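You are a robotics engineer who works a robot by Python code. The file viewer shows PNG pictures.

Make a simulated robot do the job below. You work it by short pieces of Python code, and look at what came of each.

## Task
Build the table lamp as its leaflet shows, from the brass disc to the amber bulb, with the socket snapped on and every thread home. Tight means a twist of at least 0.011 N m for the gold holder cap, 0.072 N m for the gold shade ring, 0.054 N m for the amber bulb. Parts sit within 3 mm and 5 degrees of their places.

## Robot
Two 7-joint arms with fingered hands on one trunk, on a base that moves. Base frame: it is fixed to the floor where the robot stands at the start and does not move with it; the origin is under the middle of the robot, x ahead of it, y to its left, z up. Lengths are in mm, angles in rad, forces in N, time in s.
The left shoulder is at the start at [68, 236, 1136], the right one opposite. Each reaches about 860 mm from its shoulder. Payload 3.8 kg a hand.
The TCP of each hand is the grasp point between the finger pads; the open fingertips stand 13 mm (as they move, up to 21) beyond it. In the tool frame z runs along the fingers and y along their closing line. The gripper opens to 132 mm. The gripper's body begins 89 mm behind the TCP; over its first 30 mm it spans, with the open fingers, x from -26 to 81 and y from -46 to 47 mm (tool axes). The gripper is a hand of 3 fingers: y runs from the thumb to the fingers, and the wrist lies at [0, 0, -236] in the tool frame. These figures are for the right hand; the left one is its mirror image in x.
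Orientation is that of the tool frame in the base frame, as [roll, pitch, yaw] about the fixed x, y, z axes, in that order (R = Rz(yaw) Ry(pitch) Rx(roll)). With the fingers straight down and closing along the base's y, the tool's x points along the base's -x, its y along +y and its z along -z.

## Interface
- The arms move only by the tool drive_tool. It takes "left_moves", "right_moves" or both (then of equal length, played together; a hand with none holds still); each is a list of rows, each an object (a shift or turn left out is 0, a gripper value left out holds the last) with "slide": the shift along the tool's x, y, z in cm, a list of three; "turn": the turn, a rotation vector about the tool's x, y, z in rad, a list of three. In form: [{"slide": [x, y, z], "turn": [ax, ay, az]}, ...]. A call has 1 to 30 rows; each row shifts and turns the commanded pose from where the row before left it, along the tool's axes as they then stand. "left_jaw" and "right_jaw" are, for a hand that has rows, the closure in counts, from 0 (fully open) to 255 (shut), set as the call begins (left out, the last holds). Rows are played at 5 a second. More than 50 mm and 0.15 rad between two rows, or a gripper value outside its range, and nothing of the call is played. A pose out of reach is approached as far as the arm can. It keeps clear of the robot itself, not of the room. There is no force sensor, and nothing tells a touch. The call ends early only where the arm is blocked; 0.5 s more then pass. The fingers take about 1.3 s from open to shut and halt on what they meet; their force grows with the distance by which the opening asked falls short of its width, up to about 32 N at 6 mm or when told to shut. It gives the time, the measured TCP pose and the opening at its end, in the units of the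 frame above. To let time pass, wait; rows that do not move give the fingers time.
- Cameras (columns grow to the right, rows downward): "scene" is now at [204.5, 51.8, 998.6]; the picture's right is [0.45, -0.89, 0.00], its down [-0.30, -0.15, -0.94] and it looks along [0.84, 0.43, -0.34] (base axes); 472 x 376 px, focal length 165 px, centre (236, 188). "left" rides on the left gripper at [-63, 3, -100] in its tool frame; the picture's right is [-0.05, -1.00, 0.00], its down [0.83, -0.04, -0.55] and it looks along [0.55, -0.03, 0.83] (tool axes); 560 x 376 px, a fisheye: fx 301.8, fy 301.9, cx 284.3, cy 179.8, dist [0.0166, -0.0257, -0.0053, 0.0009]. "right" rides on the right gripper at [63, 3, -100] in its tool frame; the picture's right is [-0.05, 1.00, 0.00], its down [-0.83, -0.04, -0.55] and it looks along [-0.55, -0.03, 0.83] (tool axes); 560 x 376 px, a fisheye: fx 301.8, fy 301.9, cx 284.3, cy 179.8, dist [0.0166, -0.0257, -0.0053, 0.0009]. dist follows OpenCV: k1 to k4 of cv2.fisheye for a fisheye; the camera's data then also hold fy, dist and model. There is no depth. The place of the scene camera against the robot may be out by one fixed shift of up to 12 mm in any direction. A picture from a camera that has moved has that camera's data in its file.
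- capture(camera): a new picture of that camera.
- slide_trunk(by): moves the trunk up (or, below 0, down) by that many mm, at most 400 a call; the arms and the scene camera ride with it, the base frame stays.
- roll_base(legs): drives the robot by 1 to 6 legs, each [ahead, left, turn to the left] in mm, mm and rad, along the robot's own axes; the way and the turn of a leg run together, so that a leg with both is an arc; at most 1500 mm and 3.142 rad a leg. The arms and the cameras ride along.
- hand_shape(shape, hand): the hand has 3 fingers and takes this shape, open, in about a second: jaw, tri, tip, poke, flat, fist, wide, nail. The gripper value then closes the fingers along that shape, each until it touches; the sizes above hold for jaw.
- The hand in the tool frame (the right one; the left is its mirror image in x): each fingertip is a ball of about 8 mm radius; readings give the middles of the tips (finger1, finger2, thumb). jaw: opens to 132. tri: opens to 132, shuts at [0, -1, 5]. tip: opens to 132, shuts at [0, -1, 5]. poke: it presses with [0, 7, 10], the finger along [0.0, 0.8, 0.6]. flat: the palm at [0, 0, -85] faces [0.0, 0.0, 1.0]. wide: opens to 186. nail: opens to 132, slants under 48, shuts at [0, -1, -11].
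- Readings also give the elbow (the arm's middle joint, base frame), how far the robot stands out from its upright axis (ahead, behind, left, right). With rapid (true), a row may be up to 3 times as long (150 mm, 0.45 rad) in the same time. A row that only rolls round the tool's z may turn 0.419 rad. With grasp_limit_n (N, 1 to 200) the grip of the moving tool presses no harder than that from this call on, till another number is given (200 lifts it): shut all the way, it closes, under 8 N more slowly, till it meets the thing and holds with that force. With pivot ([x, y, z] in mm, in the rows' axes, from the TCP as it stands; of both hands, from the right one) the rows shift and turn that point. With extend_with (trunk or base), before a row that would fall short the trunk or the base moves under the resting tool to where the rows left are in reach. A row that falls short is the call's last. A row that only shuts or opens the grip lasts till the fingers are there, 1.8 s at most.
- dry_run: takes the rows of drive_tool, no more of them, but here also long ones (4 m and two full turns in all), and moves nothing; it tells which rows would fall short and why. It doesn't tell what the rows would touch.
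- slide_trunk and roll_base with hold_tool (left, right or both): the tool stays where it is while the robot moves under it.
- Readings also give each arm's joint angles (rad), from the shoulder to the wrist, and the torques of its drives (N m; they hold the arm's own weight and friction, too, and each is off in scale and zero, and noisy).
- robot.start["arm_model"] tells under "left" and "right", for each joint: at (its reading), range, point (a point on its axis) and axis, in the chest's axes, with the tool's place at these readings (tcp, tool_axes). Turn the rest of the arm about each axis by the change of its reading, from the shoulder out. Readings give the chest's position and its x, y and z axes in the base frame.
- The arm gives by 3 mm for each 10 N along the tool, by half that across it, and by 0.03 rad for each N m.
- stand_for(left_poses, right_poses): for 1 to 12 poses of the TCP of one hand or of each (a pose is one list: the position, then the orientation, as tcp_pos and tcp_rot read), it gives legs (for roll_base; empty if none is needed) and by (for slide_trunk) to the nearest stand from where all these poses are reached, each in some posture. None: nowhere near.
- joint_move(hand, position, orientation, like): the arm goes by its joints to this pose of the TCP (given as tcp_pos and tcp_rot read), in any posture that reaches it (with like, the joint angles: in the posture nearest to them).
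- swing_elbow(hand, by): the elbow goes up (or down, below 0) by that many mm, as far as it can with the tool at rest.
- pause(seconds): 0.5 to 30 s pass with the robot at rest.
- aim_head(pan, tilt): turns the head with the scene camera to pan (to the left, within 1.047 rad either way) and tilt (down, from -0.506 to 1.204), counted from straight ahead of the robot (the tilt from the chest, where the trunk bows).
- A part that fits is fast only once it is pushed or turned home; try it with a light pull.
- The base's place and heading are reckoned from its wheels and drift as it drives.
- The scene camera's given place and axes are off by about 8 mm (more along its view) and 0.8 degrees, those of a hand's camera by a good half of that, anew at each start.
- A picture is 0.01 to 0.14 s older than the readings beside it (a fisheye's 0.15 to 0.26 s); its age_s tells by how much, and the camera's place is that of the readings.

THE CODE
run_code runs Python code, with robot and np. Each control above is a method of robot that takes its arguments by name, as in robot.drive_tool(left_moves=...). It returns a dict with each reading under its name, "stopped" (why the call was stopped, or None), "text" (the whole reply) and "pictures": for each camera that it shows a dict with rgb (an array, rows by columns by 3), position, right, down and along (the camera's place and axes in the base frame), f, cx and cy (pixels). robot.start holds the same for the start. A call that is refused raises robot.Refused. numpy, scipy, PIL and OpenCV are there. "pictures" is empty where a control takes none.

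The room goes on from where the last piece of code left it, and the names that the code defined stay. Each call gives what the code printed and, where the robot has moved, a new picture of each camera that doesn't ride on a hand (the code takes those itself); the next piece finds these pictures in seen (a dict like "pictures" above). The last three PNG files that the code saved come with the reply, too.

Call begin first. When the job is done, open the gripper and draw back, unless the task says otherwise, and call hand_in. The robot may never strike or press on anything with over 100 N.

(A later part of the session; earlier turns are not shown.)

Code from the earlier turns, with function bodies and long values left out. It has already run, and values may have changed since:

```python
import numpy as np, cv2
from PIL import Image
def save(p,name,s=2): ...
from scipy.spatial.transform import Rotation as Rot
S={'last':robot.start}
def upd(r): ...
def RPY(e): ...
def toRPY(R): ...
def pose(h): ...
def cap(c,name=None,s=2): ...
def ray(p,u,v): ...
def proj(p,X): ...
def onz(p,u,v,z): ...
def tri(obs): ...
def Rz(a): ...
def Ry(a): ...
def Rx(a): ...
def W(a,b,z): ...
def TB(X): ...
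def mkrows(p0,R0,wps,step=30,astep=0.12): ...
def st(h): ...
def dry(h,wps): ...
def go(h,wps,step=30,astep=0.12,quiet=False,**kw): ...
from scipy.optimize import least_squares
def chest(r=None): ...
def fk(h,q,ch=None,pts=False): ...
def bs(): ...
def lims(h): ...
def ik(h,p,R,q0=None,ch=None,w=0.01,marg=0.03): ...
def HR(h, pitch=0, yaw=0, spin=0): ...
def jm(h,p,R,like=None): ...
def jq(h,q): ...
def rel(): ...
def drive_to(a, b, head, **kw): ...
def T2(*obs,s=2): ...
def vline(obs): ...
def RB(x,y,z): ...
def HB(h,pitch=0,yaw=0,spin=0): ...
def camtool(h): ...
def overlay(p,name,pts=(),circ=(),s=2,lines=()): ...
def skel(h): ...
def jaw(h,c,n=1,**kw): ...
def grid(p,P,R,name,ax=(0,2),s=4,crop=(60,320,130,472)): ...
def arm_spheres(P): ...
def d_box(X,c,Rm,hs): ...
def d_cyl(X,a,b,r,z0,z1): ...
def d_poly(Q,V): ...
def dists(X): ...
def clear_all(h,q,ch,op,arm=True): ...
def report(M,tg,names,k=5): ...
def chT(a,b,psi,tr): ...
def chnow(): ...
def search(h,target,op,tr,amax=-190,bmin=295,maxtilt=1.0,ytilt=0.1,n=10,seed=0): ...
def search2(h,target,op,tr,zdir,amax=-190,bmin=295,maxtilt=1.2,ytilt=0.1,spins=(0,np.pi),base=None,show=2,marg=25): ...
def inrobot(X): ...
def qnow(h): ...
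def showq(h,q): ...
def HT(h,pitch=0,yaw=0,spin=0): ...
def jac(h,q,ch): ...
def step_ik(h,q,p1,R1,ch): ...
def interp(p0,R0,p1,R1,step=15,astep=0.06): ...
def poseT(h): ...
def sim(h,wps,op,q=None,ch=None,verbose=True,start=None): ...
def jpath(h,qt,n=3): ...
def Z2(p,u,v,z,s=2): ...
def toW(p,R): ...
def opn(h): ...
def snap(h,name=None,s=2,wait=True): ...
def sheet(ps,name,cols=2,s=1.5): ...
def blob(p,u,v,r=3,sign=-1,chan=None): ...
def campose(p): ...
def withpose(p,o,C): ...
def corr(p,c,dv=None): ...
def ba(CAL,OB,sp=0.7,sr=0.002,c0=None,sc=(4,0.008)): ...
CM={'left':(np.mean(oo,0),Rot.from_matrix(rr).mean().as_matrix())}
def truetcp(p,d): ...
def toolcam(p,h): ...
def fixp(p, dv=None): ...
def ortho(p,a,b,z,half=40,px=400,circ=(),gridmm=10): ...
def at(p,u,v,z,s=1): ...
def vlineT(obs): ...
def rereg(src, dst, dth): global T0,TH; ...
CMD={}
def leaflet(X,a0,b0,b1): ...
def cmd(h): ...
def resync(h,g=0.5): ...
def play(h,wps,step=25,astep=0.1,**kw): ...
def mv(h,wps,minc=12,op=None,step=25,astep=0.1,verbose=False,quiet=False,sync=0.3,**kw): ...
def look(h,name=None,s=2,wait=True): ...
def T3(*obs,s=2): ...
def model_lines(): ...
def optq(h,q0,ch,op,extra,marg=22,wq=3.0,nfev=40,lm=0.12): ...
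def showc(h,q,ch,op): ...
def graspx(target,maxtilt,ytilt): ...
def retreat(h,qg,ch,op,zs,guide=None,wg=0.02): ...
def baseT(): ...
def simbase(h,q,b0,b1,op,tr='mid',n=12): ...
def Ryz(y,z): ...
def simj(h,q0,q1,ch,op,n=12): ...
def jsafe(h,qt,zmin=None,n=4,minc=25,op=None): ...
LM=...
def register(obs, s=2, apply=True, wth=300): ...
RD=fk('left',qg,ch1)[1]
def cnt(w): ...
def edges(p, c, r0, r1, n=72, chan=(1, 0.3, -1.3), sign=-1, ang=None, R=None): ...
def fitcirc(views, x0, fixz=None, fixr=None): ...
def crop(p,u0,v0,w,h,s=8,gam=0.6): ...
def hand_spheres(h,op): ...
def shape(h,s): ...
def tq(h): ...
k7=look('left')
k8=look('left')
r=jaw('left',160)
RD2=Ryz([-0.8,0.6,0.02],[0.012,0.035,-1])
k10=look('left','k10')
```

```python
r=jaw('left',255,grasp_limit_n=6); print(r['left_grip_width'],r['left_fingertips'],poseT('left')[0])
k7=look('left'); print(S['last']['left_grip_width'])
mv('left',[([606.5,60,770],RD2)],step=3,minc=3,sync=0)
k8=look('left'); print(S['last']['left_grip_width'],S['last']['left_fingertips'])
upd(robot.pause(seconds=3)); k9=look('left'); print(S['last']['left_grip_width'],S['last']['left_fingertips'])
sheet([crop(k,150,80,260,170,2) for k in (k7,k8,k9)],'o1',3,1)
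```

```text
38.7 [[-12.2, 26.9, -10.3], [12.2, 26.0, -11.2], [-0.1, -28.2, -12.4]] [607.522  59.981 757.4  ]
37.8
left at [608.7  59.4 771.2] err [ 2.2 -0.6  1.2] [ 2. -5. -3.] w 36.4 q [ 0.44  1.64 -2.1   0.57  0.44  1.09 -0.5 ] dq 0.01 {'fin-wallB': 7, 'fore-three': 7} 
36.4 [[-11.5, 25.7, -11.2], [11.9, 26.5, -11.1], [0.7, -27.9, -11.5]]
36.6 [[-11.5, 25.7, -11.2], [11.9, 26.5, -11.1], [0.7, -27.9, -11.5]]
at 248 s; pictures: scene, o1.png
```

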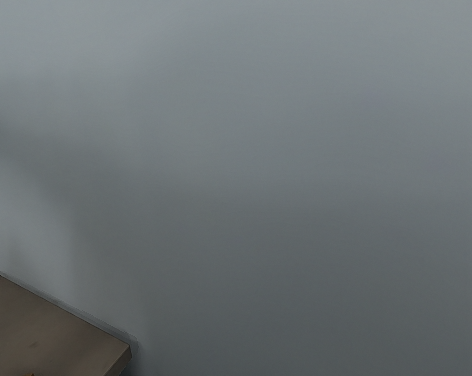

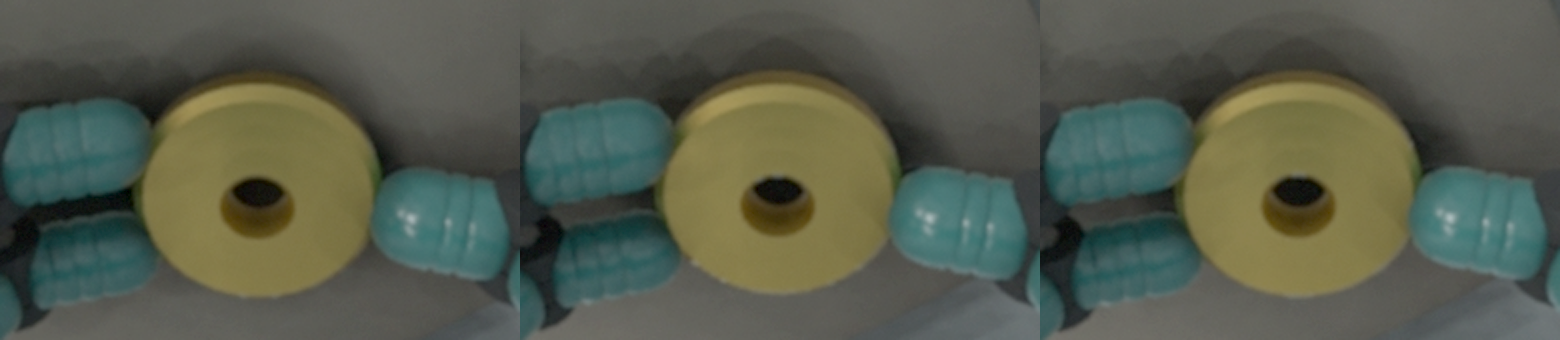

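```python
r=jaw('left',255,n=3,grasp_limit_n=9); print(r['left_grip_width'])
k7=look('left')
mv('left',[([606,60,785],RD2),([606,60,770],RD2),([606,60,785],RD2),([606,60,772],RD2)],step=15,minc=3,sync=0)
k8=look('left'); print(S['last']['left_grip_width'],S['last']['left_fingertips'])
sheet([crop(k,150,80,260,170,2) for k in (k9,k7,k8)],'o1',3,1)
def inhand(p): return withpose(p,*CM[p['h']])
for k in (k9,k7,k8):
    q_=inhand(k); print(fitcirc([(q_,edges(q_,[0,0,-11],4.5,8,chan=(1,1,0),sign=1))],[0,0,-11,6.3],fixz=-10.5))
```

```text
35.9
left at [607.6  58.4 771.8] err [ 1.6 -1.6 -0.2] [ 2. -2. -3.] w 35.6 q [ 0.45  1.65 -2.08  0.59  0.42  1.09 -0.49] dq 0.02 {'fin-wallB': 8, 'fore-three': 8} 
35.6 [[-12.0, 26.3, -10.3], [11.7, 24.5, -11.1], [0.7, -27.9, -11.5]]
(array([  1.017,   0.414, -10.5  ,   6.546]), np.float64(0.06))
(array([  0.755,   0.442, -10.5  ,   6.557]), np.float64(0.06))
(array([  0.708,   0.424, -10.5  ,   6.549]), np.float64(0.06))
at 252 s; pictures: scene, o1.png
```

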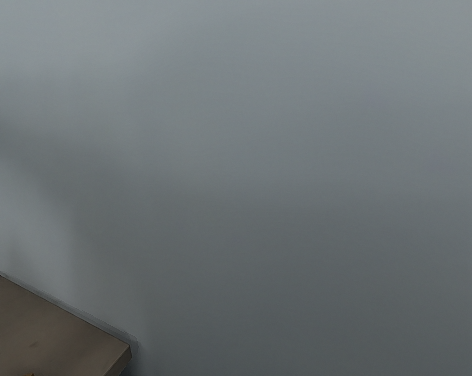

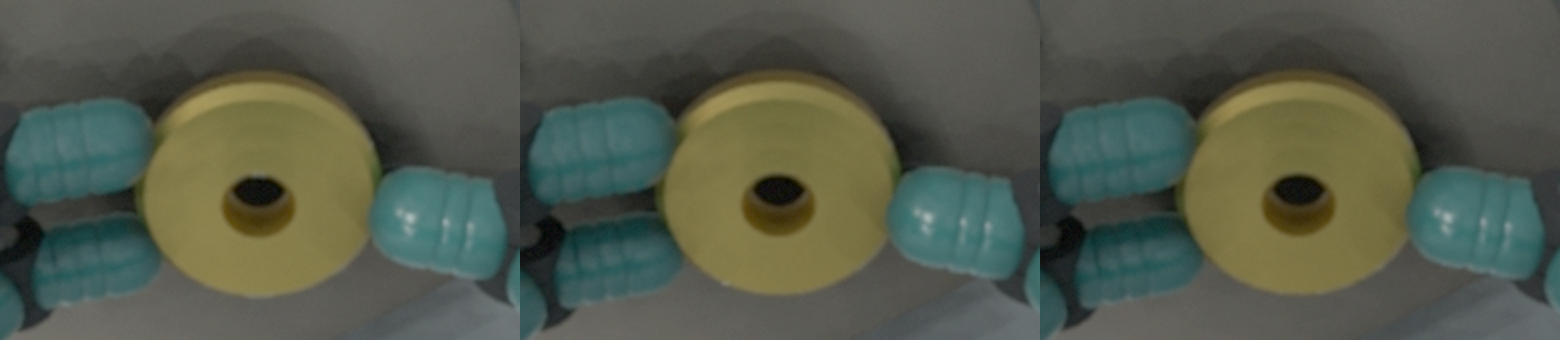

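```python
ZT=760.
for a,b in [(603,65),(606,64),(603,60),(606,70)]:
    print(a,b); sim('left',[([603,64,810],RD),([603,66,900],RD),([a,b,940],RD),([a,b,1040],RD),([603,66,1075],RD)],36,start=cmd('left'))
```

```text
603 65
 -> [603.  64. 810.] err 0.0 q [ 0.57  1.83 -2.09  0.82  0.3   0.99 -0.5 ] lim 0.48 elb [ 326.  100. 1176.] {'fin-wallB': 10, 'fin-wallR': 12, 'fore-three': 13, 'cam-wallB': 13}
 -> [603.  66. 900.] err 0.0 q [ 0.64  2.03 -2.03  0.87  0.11  1.1  -0.44] lim 0.54 elb [ 316.  117. 1235.] {'fin-wallB': 13, 'fin-wallR': 15, 'cam-wallB': 18, 'box-wallR': 21}
 -> [603.  65. 940.] err 0.0 q [ 0.64  2.09 -1.98  0.85  0.05  1.17 -0.41] lim 0.48 elb [ 311.  124. 1253.] {'fin-wallB': 13, 'fin-wallR': 16, 'cam-wallB': 18, 'box-wallR': 22}
 -> [ 603.   65. 1040.] err 0.0 q [ 0.62  2.17 -1.92  0.66 -0.    1.44 -0.4 ] lim 0.4 elb [ 303.  132. 1275.] {'fin-three': 6, 'fin-wallB': 13, 'fin-wallR': 16, 'cam-wallB': 18}
 -> [ 603.   66. 1075.] err 0.0 q [ 0.63  2.15 -1.96  0.51  0.02  1.57 -0.41] lim 0.42 elb [ 305.  131. 1270.] {'fin-wallB': 13, 'fin-wallR': 16, 'cam-wallB': 18, 'box-wallR': 21}
606 64
 -> [603.  64. 810.] err 0.0 q [ 0.57  1.83 -2.09  0.82  0.3   0.99 -0.5 ] lim 0.48 elb [ 326.  100. 1176.] {'fin-wallB': 10, 'fin-wallR': 12, 'fore-three': 13, 'cam-wallB': 13}
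 -> [603.  66. 900.] err 0.0 q [ 0.64  2.03 -2.03  0.87  0.11  1.1  -0.44] lim 0.54 elb [ 316.  117. 1235.] {'fin-wallB': 13, 'fin-wallR': 15, 'cam-wallB': 18, 'box-wallR': 21}
 -> [606.  64. 940.] err 0.0 q [ 0.64  2.07 -1.99  0.82  0.06  1.19 -0.42] lim 0.49 elb [ 312.  122. 1248.] {'fin-wallB': 10, 'fin-wallR': 15, 'cam-wallB': 15, 'fin-three': 20}
 -> [ 606.   64. 1040.] err 0.0 q [ 0.62  2.14 -1.95  0.62  0.02  1.46 -0.41] lim 0.42 elb [ 305.  130. 1268.] {'fin-three': 8, 'fin-wallB': 10, 'fin-wallR': 15, 'cam-wallB': 15}
 -> [ 603.   66. 1075.] err 0.0 q [ 0.63  2.15 -1.96  0.51  0.03  1.57 -0.41] lim 0.42 elb [ 305.  131. 1270.] {'fin-wallB': 11, 'fin-wallR': 15, 'cam-wallB': 16, 'box-wallR': 21}
603 60
 -> [603.  64. 810.] err 0.0 q [ 0.57  1.83 -2.09  0.82  0.3   0.99 -0.5 ] lim 0.48 elb [ 326.  100. 1176.] {'fin-wallB': 10, 'fin-wallR': 12, 'fore-three': 13, 'cam-wallB': 13}
 -> [603.  66. 900.] err 0.0 q [ 0.64  2.03 -2.03  0.87  0.11  1.1  -0.44] lim 0.54 elb [ 316.  117. 1235.] {'fin-wallB': 13, 'fin-wallR': 15, 'cam-wallB': 18, 'box-wallR': 21}
 -> [603.  60. 940.] err 0.0 q [ 0.64  2.08 -1.96  0.84  0.03  1.18 -0.4 ] lim 0.48 elb [ 311.  123. 1251.] {'fin-wallR': 11, 'fin-wallB': 13, 'box-wallR': 16, 'wrist-wallR': 17}
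 -> [ 603.   60. 1040.] err 0.0 q [ 0.62  2.16 -1.91  0.64 -0.02  1.45 -0.38] lim 0.41 elb [ 303.  130. 1272.] {'fin-three': 8, 'fin-wallR': 11, 'fin-wallB': 13, 'box-wallR': 16}
 -> [ 603.   66. 1075.] err 0.0 q [ 0.64  2.15 -1.96  0.51  0.01  1.57 -0.41] lim 0.42 elb [ 305.  132. 1270.] {'fin-wallR': 13, 'fin-wallB': 13, 'cam-wallB': 18, 'box-wallR': 18}
606 70
 -> [603.  64. 810.] err 0.0 q [ 0.57  1.83 -2.09  0.82  0.3   0.99 -0.5 ] lim 0.48 elb [ 326.  100. 1176.] {'fin-wallB': 10, 'fin-wallR': 12, 'fore-three': 13, 'cam-wallB': 13}
 -> [603.  66. 900.] err 0.0 q [ 0.64  2.03 -2.03  0.87  0.11  1.1  -0.44] lim 0.54 elb [ 316.  117. 1235.] {'fin-wallB': 13, 'fin-wallR': 15, 'cam-wallB': 18, 'box-wallR': 21}
 -> [606.  70. 940.] err 0.0 q [ 0.63  2.08 -2.01  0.84  0.08  1.18 -0.44] lim 0.49 elb [ 312.  123. 1250.] {'fin-wallB': 10, 'cam-wallB': 15, 'fin-three': 17, 'fin-wallR': 21}
 -> [ 606.   70. 1040.] err 0.0 q [ 0.62  2.15 -1.97  0.64  0.04  1.45 -0.42] lim 0.41 elb [ 304.  131. 1272.] {'fin-three': 3, 'fin-wallB': 10, 'cam-wallB': 15, 'fin-wallR': 21}
 -> [ 603.   66. 1075.] err 0.0 q [ 0.62  2.15 -1.96  0.51  0.04  1.57 -0.41] lim 0.42 elb [ 305.  130. 1270.] {'fin-wallB': 11, 'cam-wallB': 16, 'fin-wallR': 19, 'box-wallR': 25}
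at 252 s; pictures: none, as the robot has not moved
```

```python
RU=Ryz([-0.96,0.28,0],[0.02,0.0,-1])
wps=[([603,64,810],RD),([598,64,870],Ryz([-0.88,0.47,0],[0.02,0.01,-1])),([588,63,930],RU),([588,63,1075],RU),([560,120,1095],Ryz([-0.8,0.6,0],[0.12,0.02,-1]))]
ok,w,q=sim('left',wps,36,start=cmd('left'))
if ok and w>=9:
    mv('left',wps,step=12,astep=0.06,minc=9); k8=look('left','k8'); print(S['last']['left_grip_width'])
```

```text
-> [603.  64. 810.] err 0.0 q [ 0.57  1.83 -2.09  0.82  0.3   0.99 -0.5 ] lim 0.48 elb [ 326.  100. 1176.] {'fin-wallB': 10, 'fin-wallR': 12, 'fore-three': 13, 'cam-wallB': 13}
 -> [598.  64. 870.] err 0.0 q [ 0.62  1.96 -2.06  0.87  0.2   1.07 -0.33] lim 0.5 elb [ 320.  111. 1218.] {'fin-wallB': 12, 'box-wallR': 19, 'fin-wallR': 24, 'wrist-wallR': 26}
 -> [588.  63. 930.] err 0.0 q [ 0.62  2.12 -1.95  0.95  0.06  1.12 -0.06] lim 0.44 elb [ 307.  127. 1263.] {'fin-three': 12, 'box-wallR': 17, 'fin-wallB': 17, 'body-three': 24}
 -> [ 588.   63. 1075.] err 0.0 q [ 0.59  2.23 -1.87  0.66  0.    1.52 -0.03] lim 0.34 elb [ 294.  137. 1292.] {'fin-three': 5, 'box-wallR': 17, 'fin-wallB': 17, 'wrist-wallR': 27}
 -> [ 560.  120. 1095.] err 0.0 q [ 0.6   2.54 -1.84  1.14 -0.13  1.24 -0.4 ] lim 0.03 elb [ 242.  181. 1365.] {'fin-wallB': 23, 'box-wallR': 25, 'wrist-wallR': 34, 'body-wallR': 37}
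at 252 s; pictures: none, as the robot has not moved
```

```python
RU=Ryz([-1,0.03,0],[0.02,0.0,-1])
wps=[([603,64,810],RD),([596,65,860],Ryz([-0.92,0.4,0],[0.02,0.01,-1])),([587,65,905],RU),([587,65,1075],RU),([575,115,1090],Ryz([-0.8,0.6,0],[0.12,0.02,-1]))]
ok,w,q=sim('left',wps,36,start=cmd('left'))
if ok and w>=9:
    mv('left',wps,step=12,astep=0.06,minc=9); k8=look('left','k8'); print(S['last']['left_grip_width'])
```

```text
-> [603.  64. 810.] err 0.0 q [ 0.57  1.83 -2.09  0.82  0.3   0.99 -0.5 ] lim 0.48 elb [ 326.  100. 1176.] {'fin-wallB': 10, 'fin-wallR': 12, 'fore-three': 13, 'cam-wallB': 13}
 -> [596.  65. 860.] err 0.0 q [ 0.62  1.95 -2.07  0.89  0.21  1.05 -0.25] lim 0.49 elb [ 321.  110. 1215.] {'fin-wallB': 12, 'box-wallR': 19, 'wrist-wallR': 27, 'body-wallR': 29}
 -> [587.  65. 905.] err 0.0 q [ 0.62  2.09 -1.97  0.97  0.1   1.07  0.17] lim 0.48 elb [ 311.  123. 1253.] {'fin-wallB': 12, 'box-wallR': 18, 'wrist-wallR': 27, 'body-wallR': 30}
 -> [ 587.   65. 1075.] err 0.0 q [ 0.58  2.24 -1.87  0.68  0.01  1.51  0.22] lim 0.33 elb [ 293.  138. 1295.] {'fin-wallB': 16, 'box-wallR': 17, 'fin-three': 22, 'body-three': 22}
 -> [ 575.  115. 1090.] err 0.0 q [ 0.65  2.48 -1.86  1.05 -0.16  1.27 -0.39] lim 0.09 elb [ 257.  180. 1351.] {'fin-wallB': 17, 'box-wallR': 21, 'wrist-wallR': 33, 'ring-wallR': 39}
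left at [ 575.9  115.4 1089.6] err [ 0.9  0.4 -0.4] [ 2. -3.  4.] w 34.0 q [ 0.7   2.49 -1.84  1.05 -0.22  1.27 -0.35] dq 0.06 {'fin-wallB': 46, 'cam-wallB': 57} 
34.0
at 261 s; pictures: scene, k8.png
```

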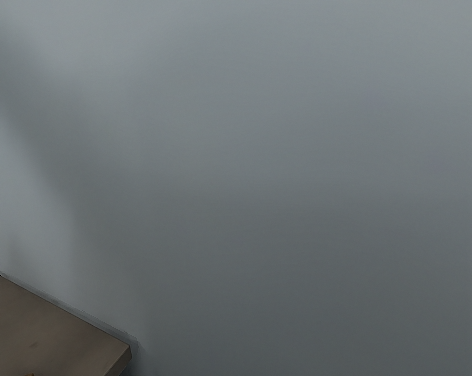

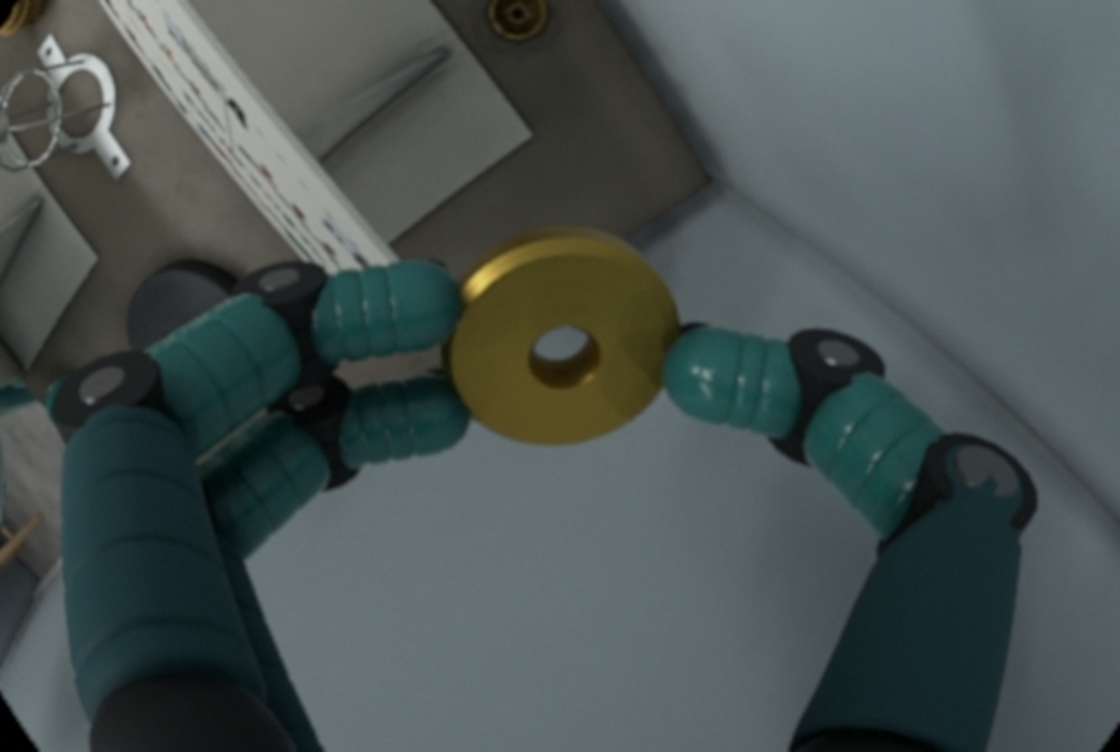

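```python
b=baseT(); drive_to(b[0]-300,b[1]+50,b[2]); CMD.clear(); st('left')
Rv=Ryz([-0.8,0.6,0],[0,0,-1])
p,R=cmd('left')
mv('left',[([p[0],p[1],980],Rv)],step=15,verbose=True)
k8=look('left','k8'); print(S['last']['left_grip_width'],S['last']['left_fingertips'])
```

```text
base tab [-489.609  365.746] head -1.832 chest [-496.599  347.622 1134.8  ] bow 0.331 out [280.0, 280.0, 866.0, 642.0] trunk [-431.0, 50.0] stop None
left tcp [ 723.3   28.2 1088.3] tab [ 279.05  164.54 1088.3 ] rpy [-3.059  0.092 -1.889] w 33.5 q [ 0.695  2.489 -1.845  1.056 -0.225  1.269 -0.351] elb [ -37.  231. 1353.] stop None t 264.6
 -> [279. 165. 980.] err 0.0 q [ 0.88  2.32 -2.08  1.06 -0.13  1.18 -0.42] lim 0.25 elb [  -1.  225. 1303.] {'fin-yard': 70, 'tip-rod': 82, 'fin-rod': 86, 'tip-yard': 115}
left at [277.4 164.9 981.2] err [-1.7  0.3  1.2] [ 3.  0. -1.] w 33.5 q [ 0.87  2.32 -2.07  1.06 -0.13  1.18 -0.42] dq 0.01 {'fin-yard': 69, 'tip-rod': 83} 
33.6 [[-12.8, 25.2, -10.8], [12.5, 24.3, -10.9], [0.1, -26.3, -11.8]]
at 267 s; pictures: scene, k8.png
```

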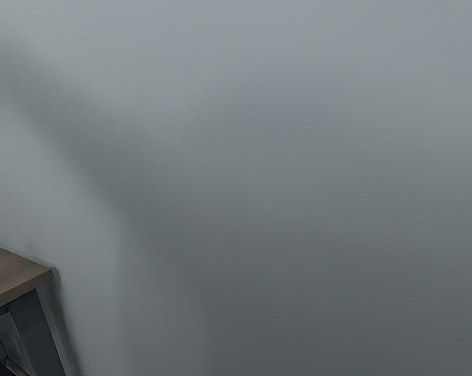

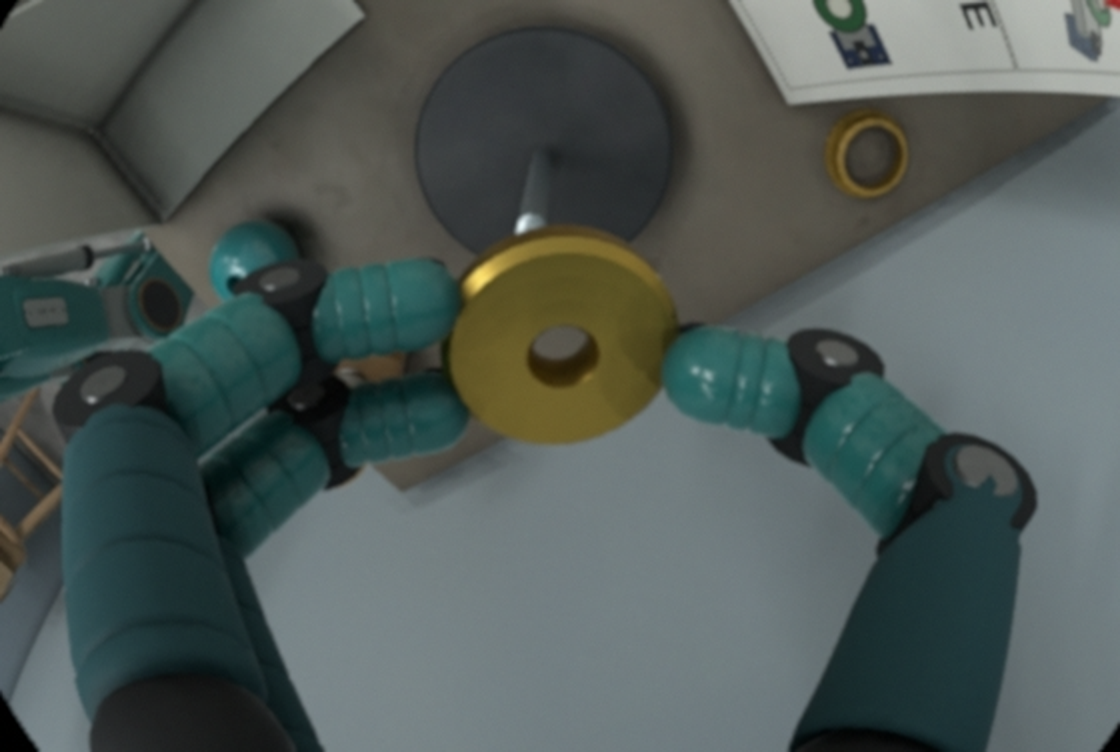

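```python
def Rn(t): return Rot.from_rotvec([t[0],t[1],0]).as_matrix()
def fitpose(p,sets,x0,prior=(1e-3,)*5):
    # sets: (pixels, radius, offset along the axis); x: centre and two tilts
    o=np.array(p['position']); D=[np.array([ray(p,u,v) for u,v in e[:,:2]]) for e,r,dz in sets]
    def f(x):
        R=Rn(x[3:5]); out=[]
        for d,(e,r,dz) in zip(D,sets):
            ol=R.T@(o-x[:3]); dl=d@R; X=ol+dl*((dz-ol[2])/dl[:,2])[:,None]; out.append(np.hypot(X[:,0],X[:,1])-r)
        return np.r_[np.concatenate(out),np.array(prior)*(x-x0)]
    s=least_squares(f,np.array(x0,float),loss='cauchy',f_scale=0.2); return s.x,np.median(np.abs(f(s.x))).round(2)
def circ3(c,R,r,dz=0,n=60):
    t=np.linspace(0,2*np.pi,n); return np.array(c)+np.stack([r*np.cos(t),r*np.sin(t),0*t+dz],1)@R.T
def zoom(p,name,lines=(),pts=(),px=(),box=(160,70,400,260),s=6,gam=0.7):
    q=dict(p); q['rgb']=np.clip(255*(p['rgb']/255.)**gam,0,255).astype(np.uint8)
    overlay(q,name,pts=pts,lines=lines,s=s); im=np.array(Image.open(name+'.png'))
    for u,v in px: cv2.circle(im,(int((u+.5)*s),int((v+.5)*s)),2,(0,0,255),-1)
    Image.fromarray(im[box[1]*s:box[3]*s,box[0]*s:box[2]*s]).save(name+'.png')
for k in (k10,k8):
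    q_=inhand(k); x=np.array([0,0,-9,0,0.])
    for it in range(3):
        eo=edges(q_,x[:3],19.5,24,R=Rn(x[3:])); eh=edges(q_,x[:3]+Rn(x[3:])@[0,0,-1.7],4.5,8,chan=(1,1,-1),sign=1,R=Rn(x[3:]))
        x,res=fitpose(q_,[(eo,22.1,0),(eh,6.45,-1.7)],x)
    print(x,res)
xd=x
zoom(q_,'o0',lines=[circ3(x[:3],Rn(x[3:]),22.1),circ3(x[:3],Rn(x[3:]),6.45,-1.7),circ3(x[:3],Rn(x[3:]),5.6,6)],px=eo[:,:2])
mv('left',[([285,190,950],Rv)],step=15); k11=look('left','k11')
```

```text
[ -0.867   0.756 -10.237   0.003  -0.007] 0.15
[-0.212 -0.069 -6.685 -0.131  0.027] 0.11
left at [284.8 190.  950.3] err [-0.2  0.   0.3] [ 3. -1. -1.] w 33.6 q [ 0.96  2.28 -2.25  1.05 -0.06  1.12 -0.51] dq 0.0 {'tip-rod': 59, 'fin-yard': 63}
at 269 s; pictures: scene, o0.png, k11.png
```

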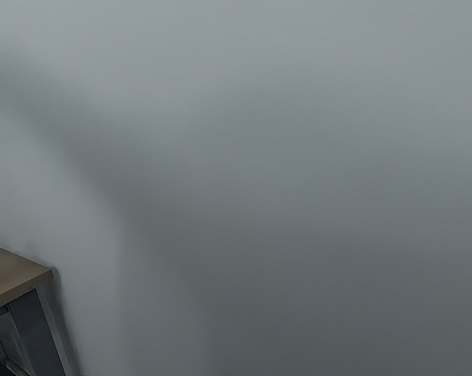

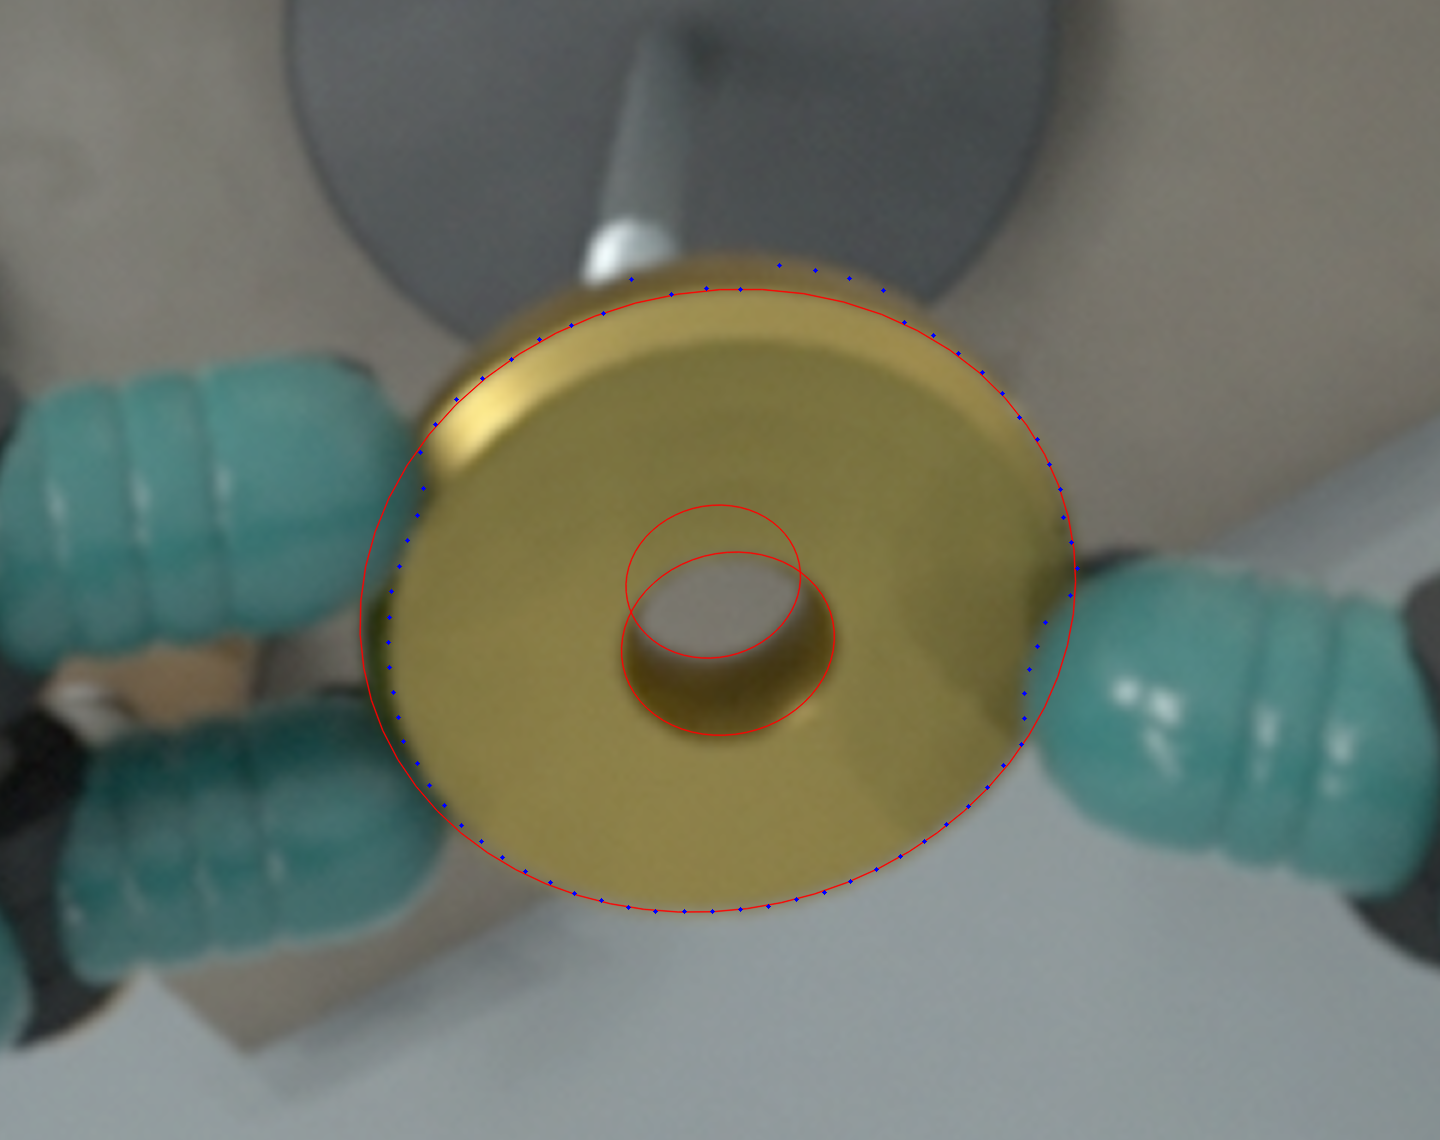

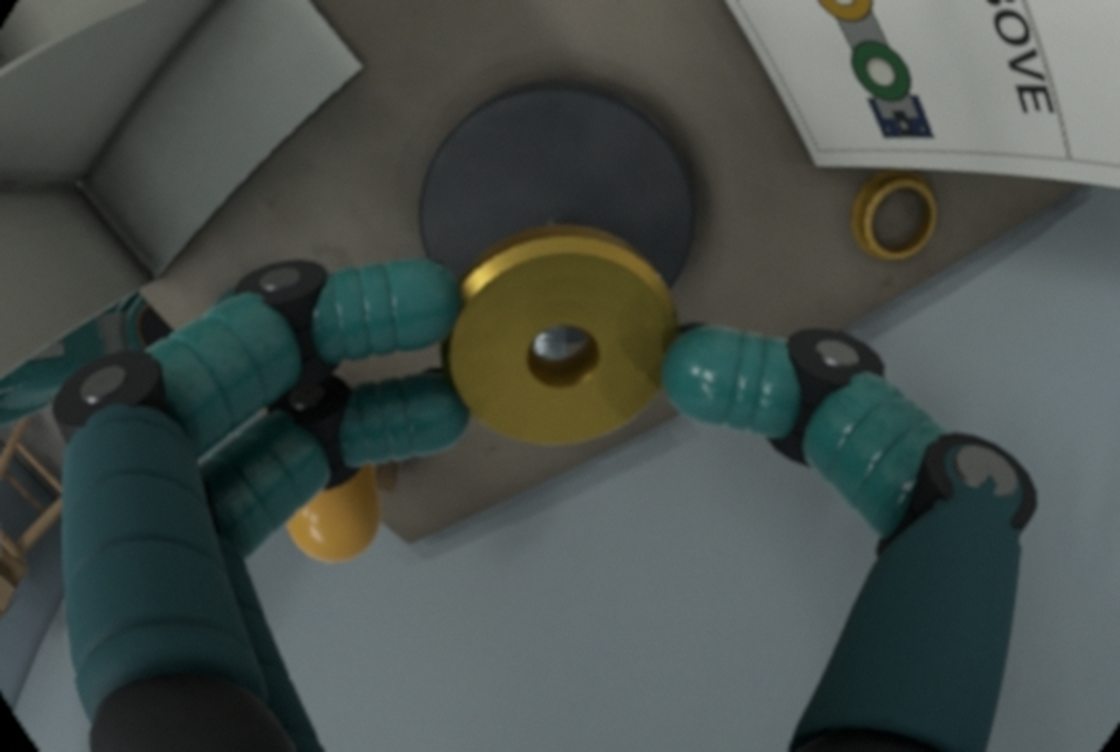

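```python
Rd=Rv@Rn(xd[3:]).T
VS=[]
for P_ in ([262,125,945],[235,135,925],[245,138,915]):
    mv('left',[(P_,Rd)],step=15,minc=8); VS.append(look('left'))
sheet(VS,'o1',2,1.5)
for p in VS: print(proj(p,LM['rod'])*1.5)
print(S['last']['left_grip_width'])
```

```text
left at [263.1 122.4 945. ] err [ 1.1 -2.6  0. ] [ 1. -5. -2.] w 33.6 q [ 0.77  2.37 -1.9   1.35 -0.19  0.84 -0.3 ] dq 0.01 {'tip-rod': 44, 'fin-rod': 47} 
left at [236.6 133.7 924.9] err [ 1.6 -1.3 -0.1] [-2. -5. -2.] w 33.6 q [ 0.75  2.42 -1.9   1.52 -0.2   0.71 -0.29] dq 0.01 {'tip-rod': 37, 'fin-rod': 44} 
left at [243.6 137.  913.9] err [-1.4 -1.  -1.1] [-2.  3. -4.] w 33.6 q [ 0.79  2.38 -1.96  1.47 -0.18  0.71 -0.32] dq 0.01 {'tip-rod': 22, 'fin-rod': 31} 
[[330.325 112.382]]
[[427.703  96.804]]
[[414.999 135.084]]
33.6
at 273 s; pictures: scene, o1.png
```

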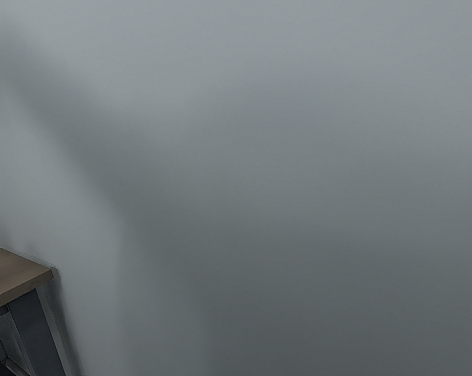

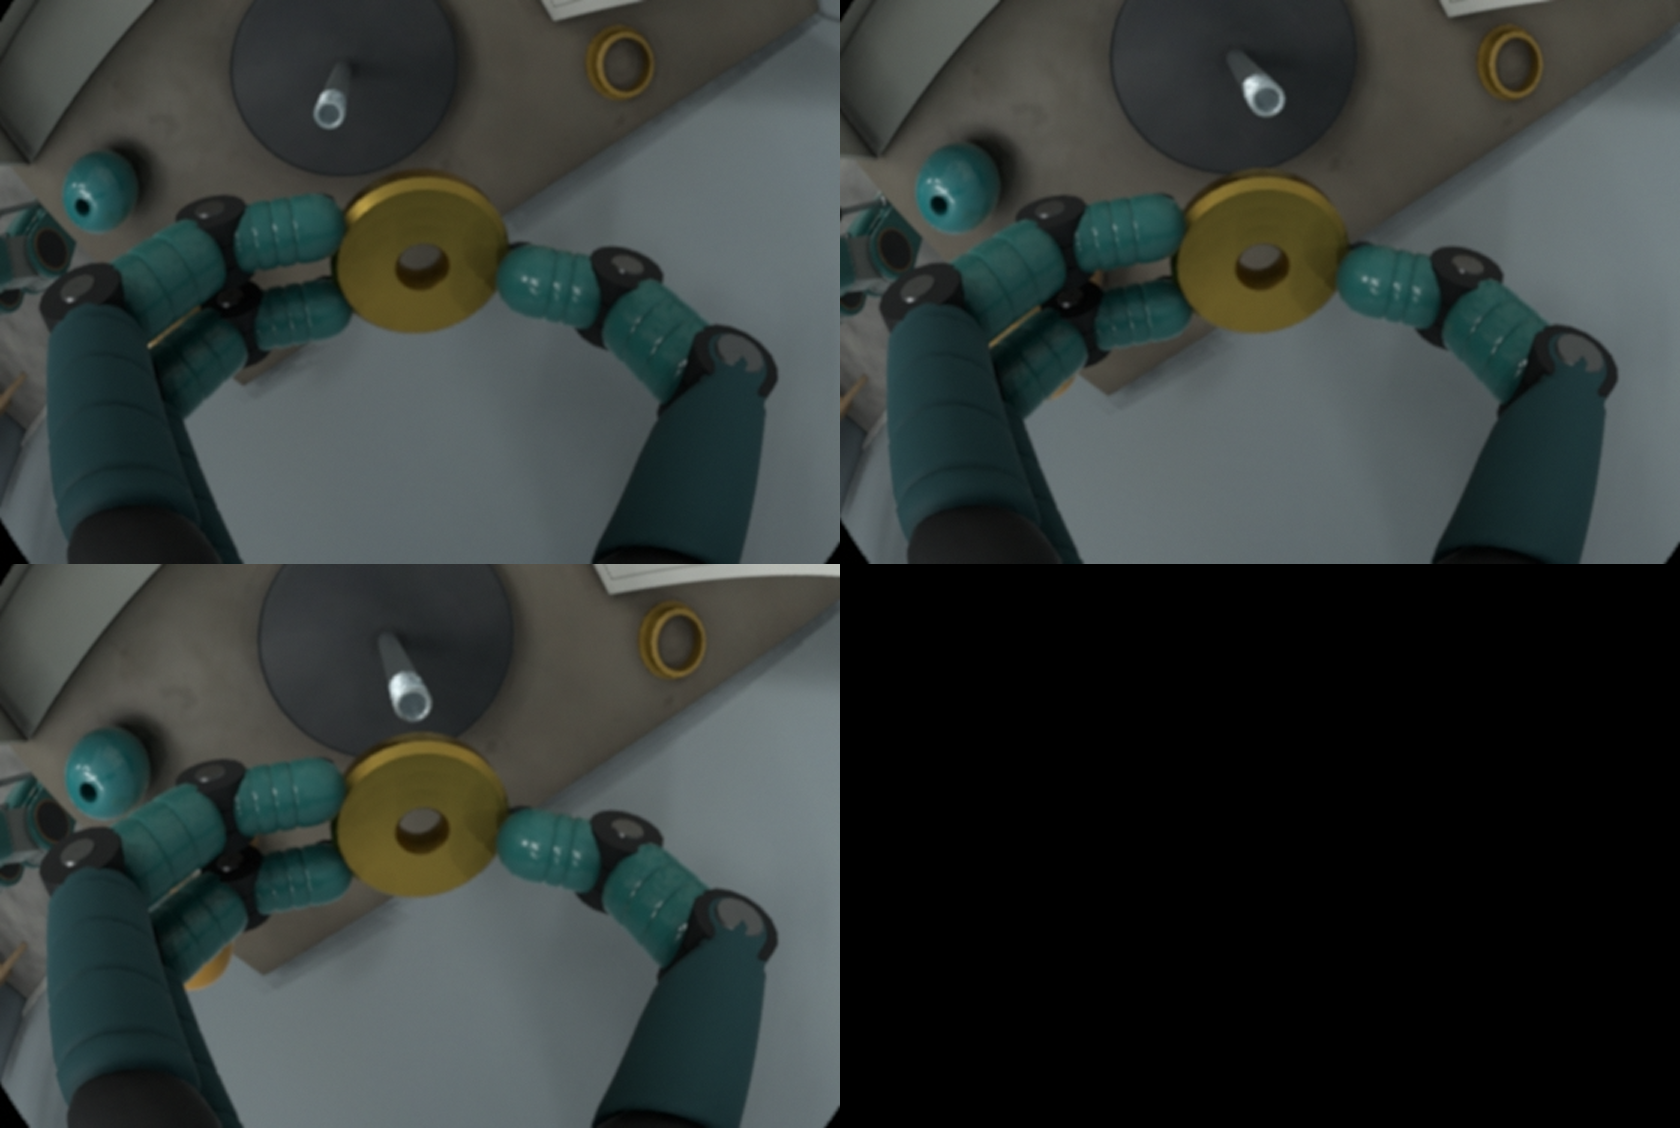

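```python
def rodtop(p,X,z):
    e=edges(p,[X[0],X[1],z],2.0,4.3,n=36,chan=(1,1,1),sign=1); return fitcirc([(p,e)],[X[0],X[1],z,3.2],fixz=z),e
def baseedge(p,X,z=781):
    e=edges(p,[X[0],X[1],z],60,70,n=120,chan=(1,0.3,-0.6),sign=1); return e
vb=[(p,baseedge(p,LM['rod'])) for p in VS+[k8,k11]]
print('base',fitcirc(vb,[259.5,158,781,65]))
vr=[(p,rodtop(p,LM['rod'],900)[1]) for p in VS]; print('rod',fitcirc(vr,[259.5,158,900,3.2]))
for p in VS:
    print(rodtop(p,LM['rod'],900)[0],rodtop(p,LM['rod'],903)[0][0],fitcirc([(p,baseedge(p,LM['rod']))],[259.5,158,781,65],fixz=781))
p=VS[2]; zoom(p,'o0',px=np.r_[vb[2][1][:,:2],vr[2][1][:,:2]],box=(150,0,370,140),s=6)
```

```text
base (array([259.044, 158.808, 780.132,  66.634]), np.float64(0.42))
rod (array([258.898, 158.158, 900.864,   3.276]), np.float64(0.15))
(array([258.885, 158.202, 900.   ,   3.272]), np.float64(0.04)) [259.377 158.573 903.      3.219] (array([259.595, 158.941, 781.   ,  66.383]), np.float64(0.16))
(array([258.884, 157.852, 900.   ,   3.362]), np.float64(0.07)) [258.888 158.439 903.      3.251] (array([259.052, 158.596, 781.   ,  66.262]), np.float64(0.14))
(array([258.654, 157.736, 900.   ,   3.201]), np.float64(0.11)) [258.68  158.311 903.      3.174] (array([258.717, 158.39 , 781.   ,  66.438]), np.float64(0.18))
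at 273 s; pictures: o0.png
```

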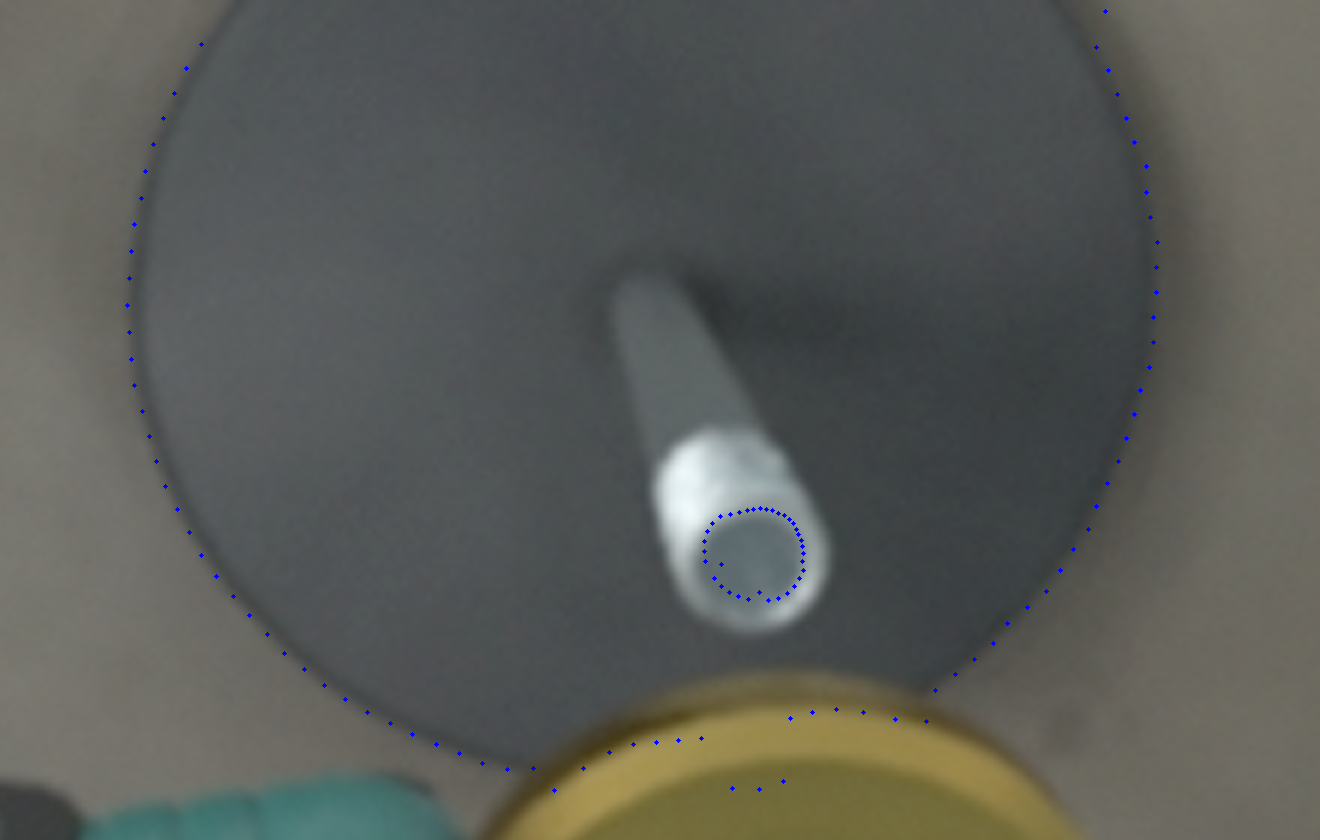

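```python
ROD=np.array([258.9,158.3,902.])
def discpose(k,x=None):
    q_=inhand(k); x=xd.copy() if x is None else x
    for it in range(3):
        eo=edges(q_,x[:3],19.5,24,R=Rn(x[3:])); eh=edges(q_,x[:3]+Rn(x[3:])@[0,0,-1.7],4.5,8,chan=(1,1,-1),sign=1,R=Rn(x[3:]))
        x,res=fitpose(q_,[(eo,22.1,0),(eh,6.45,-1.7)],x)
    return x
def tcp_of(p):
    o,C=campose(p); R=C@CM[p['h']][1].T; return o-R@CM[p['h']][0],R
def basec(p,r=66.35,z=781):
    e=baseedge(p,ROD,z); return fitcirc([(p,e)],[ROD[0],ROD[1],z,r],fixz=z,fixr=r)
print([discpose(k) for k in VS]); xd=np.mean([discpose(k) for k in VS],0)
hb=xd[:3]+Rn(xd[3:])@[0,0,6.0]; Rd=Rv@Rn(xd[3:]).T
def at_point(X,pt,R): return np.array(X,float)-R@pt
mv('left',[(at_point(ROD+[-8,-10,12],hb,Rd),Rd),(at_point(ROD+[0,0,10],hb,Rd),Rd),(at_point(ROD+[0,0,4],hb,Rd),Rd)],step=6,minc=5,sync=0)
k=look('left'); P_,R_=tcp_of(k); bc=basec(k); print('hole',P_+R_@hb,'base',bc)
zoom(k,'o0',lines=[circ3(ROD,np.eye(3),3.3),circ3(ROD-[0,0,1.5],np.eye(3),5),circ3([*bc[0][:3]],np.eye(3),66.35)],box=(160,20,400,240),s=5)
```

```text
[array([-0.478, -0.065, -7.139, -0.141,  0.017]), array([-0.344, -0.089, -6.858, -0.134,  0.023]), array([-0.433, -0.091, -7.035, -0.137,  0.021])]
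left at [260.3 158.5 905.3] err [0.9 0.9 0.3] [-4. -3. -2.] w 33.6 q [ 0.88  2.36 -2.08  1.42 -0.12  0.72 -0.41] dq 0.01 {'tip-rod': 17, 'fin-rod': 26} 
hole [259.326 158.916 906.477] base (array([258.959, 158.663, 781.   ,  66.35 ]), np.float64(0.24))
at 275 s; pictures: scene, o0.png
```

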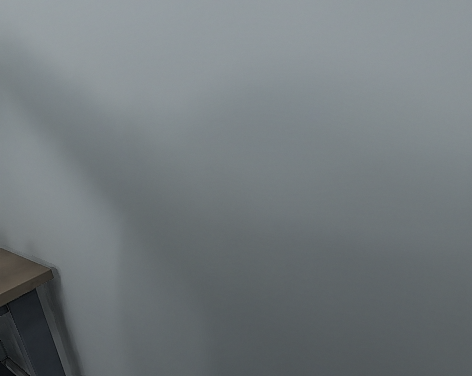

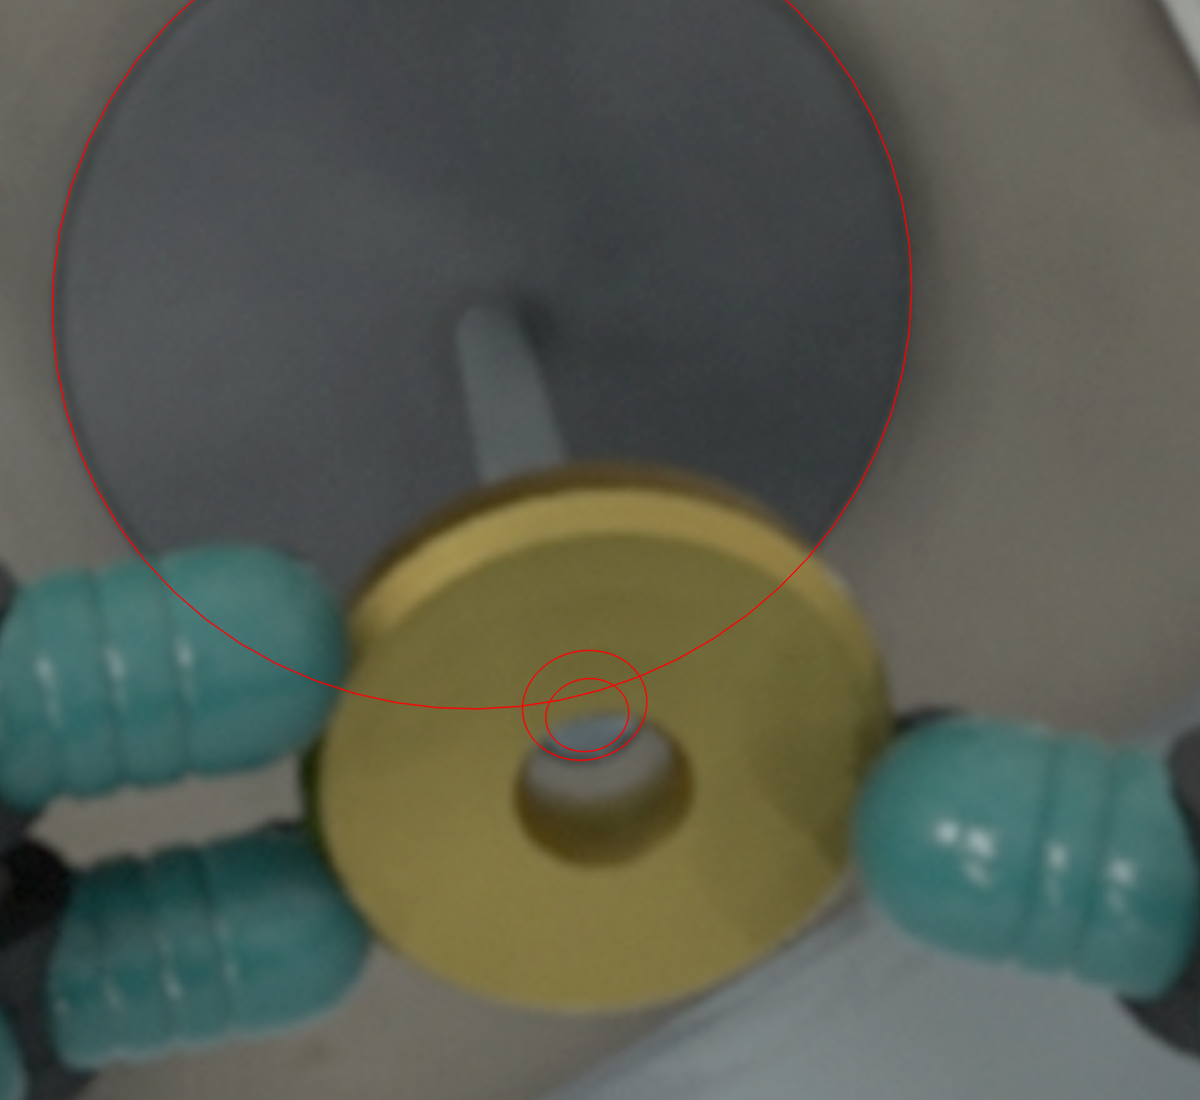

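```python
ks=[]
for dz in (-3,-9,-18):
    mv('left',[(at_point(ROD+[0,0,dz],hb,Rd),Rd)],step=2.5,minc=3,sync=0)
    k=look('left'); ks.append(crop(k,180,80,200,170,3)); print(discpose(k),tq('left'))
    if poseT('left')[0][2]-cmd('left')[0][2]>2.5: break
sheet(ks,'o1',3,1)
```

```text
left at [259.  157.7 897.3] err [-0.4  0.2 -0.7] [-4. -3. -2.] w 33.6 q [ 0.89  2.35 -2.1   1.42 -0.12  0.7  -0.42] dq 0.01 {'tip-rod': 12, 'fin-rod': 22} 
[-0.813  0.211 -7.991 -0.145  0.002] [-3.34 13.54  0.5  -4.71 -0.01 -0.17  0.  ]
left at [260.  159.3 892.1] err [0.5 1.8 0.1] [-4. -3. -2.] w 33.6 q [ 0.9   2.34 -2.11  1.42 -0.11  0.69 -0.42] dq 0.01 {'tip-rod': 9, 'fin-rod': 18} 
[-0.481  0.175 -7.586 -0.1    0.003] [-2.84 12.97 -0.32 -5.09 -0.14 -0.28 -0.04]
left at [259.8 158.2 885.9] err [0.4 0.7 2.9] [-4. -3. -4.] w 33.6 q [ 0.91  2.32 -2.14  1.42 -0.1   0.68 -0.44] dq 0.01 {'tip-rod': 8, 'fin-rod': 17} 
[-0.29   0.109 -7.232 -0.122  0.022] [-4.   12.6  -0.91 -4.18 -0.36 -0.13 -0.01]
at 280 s; pictures: scene, o1.png
```

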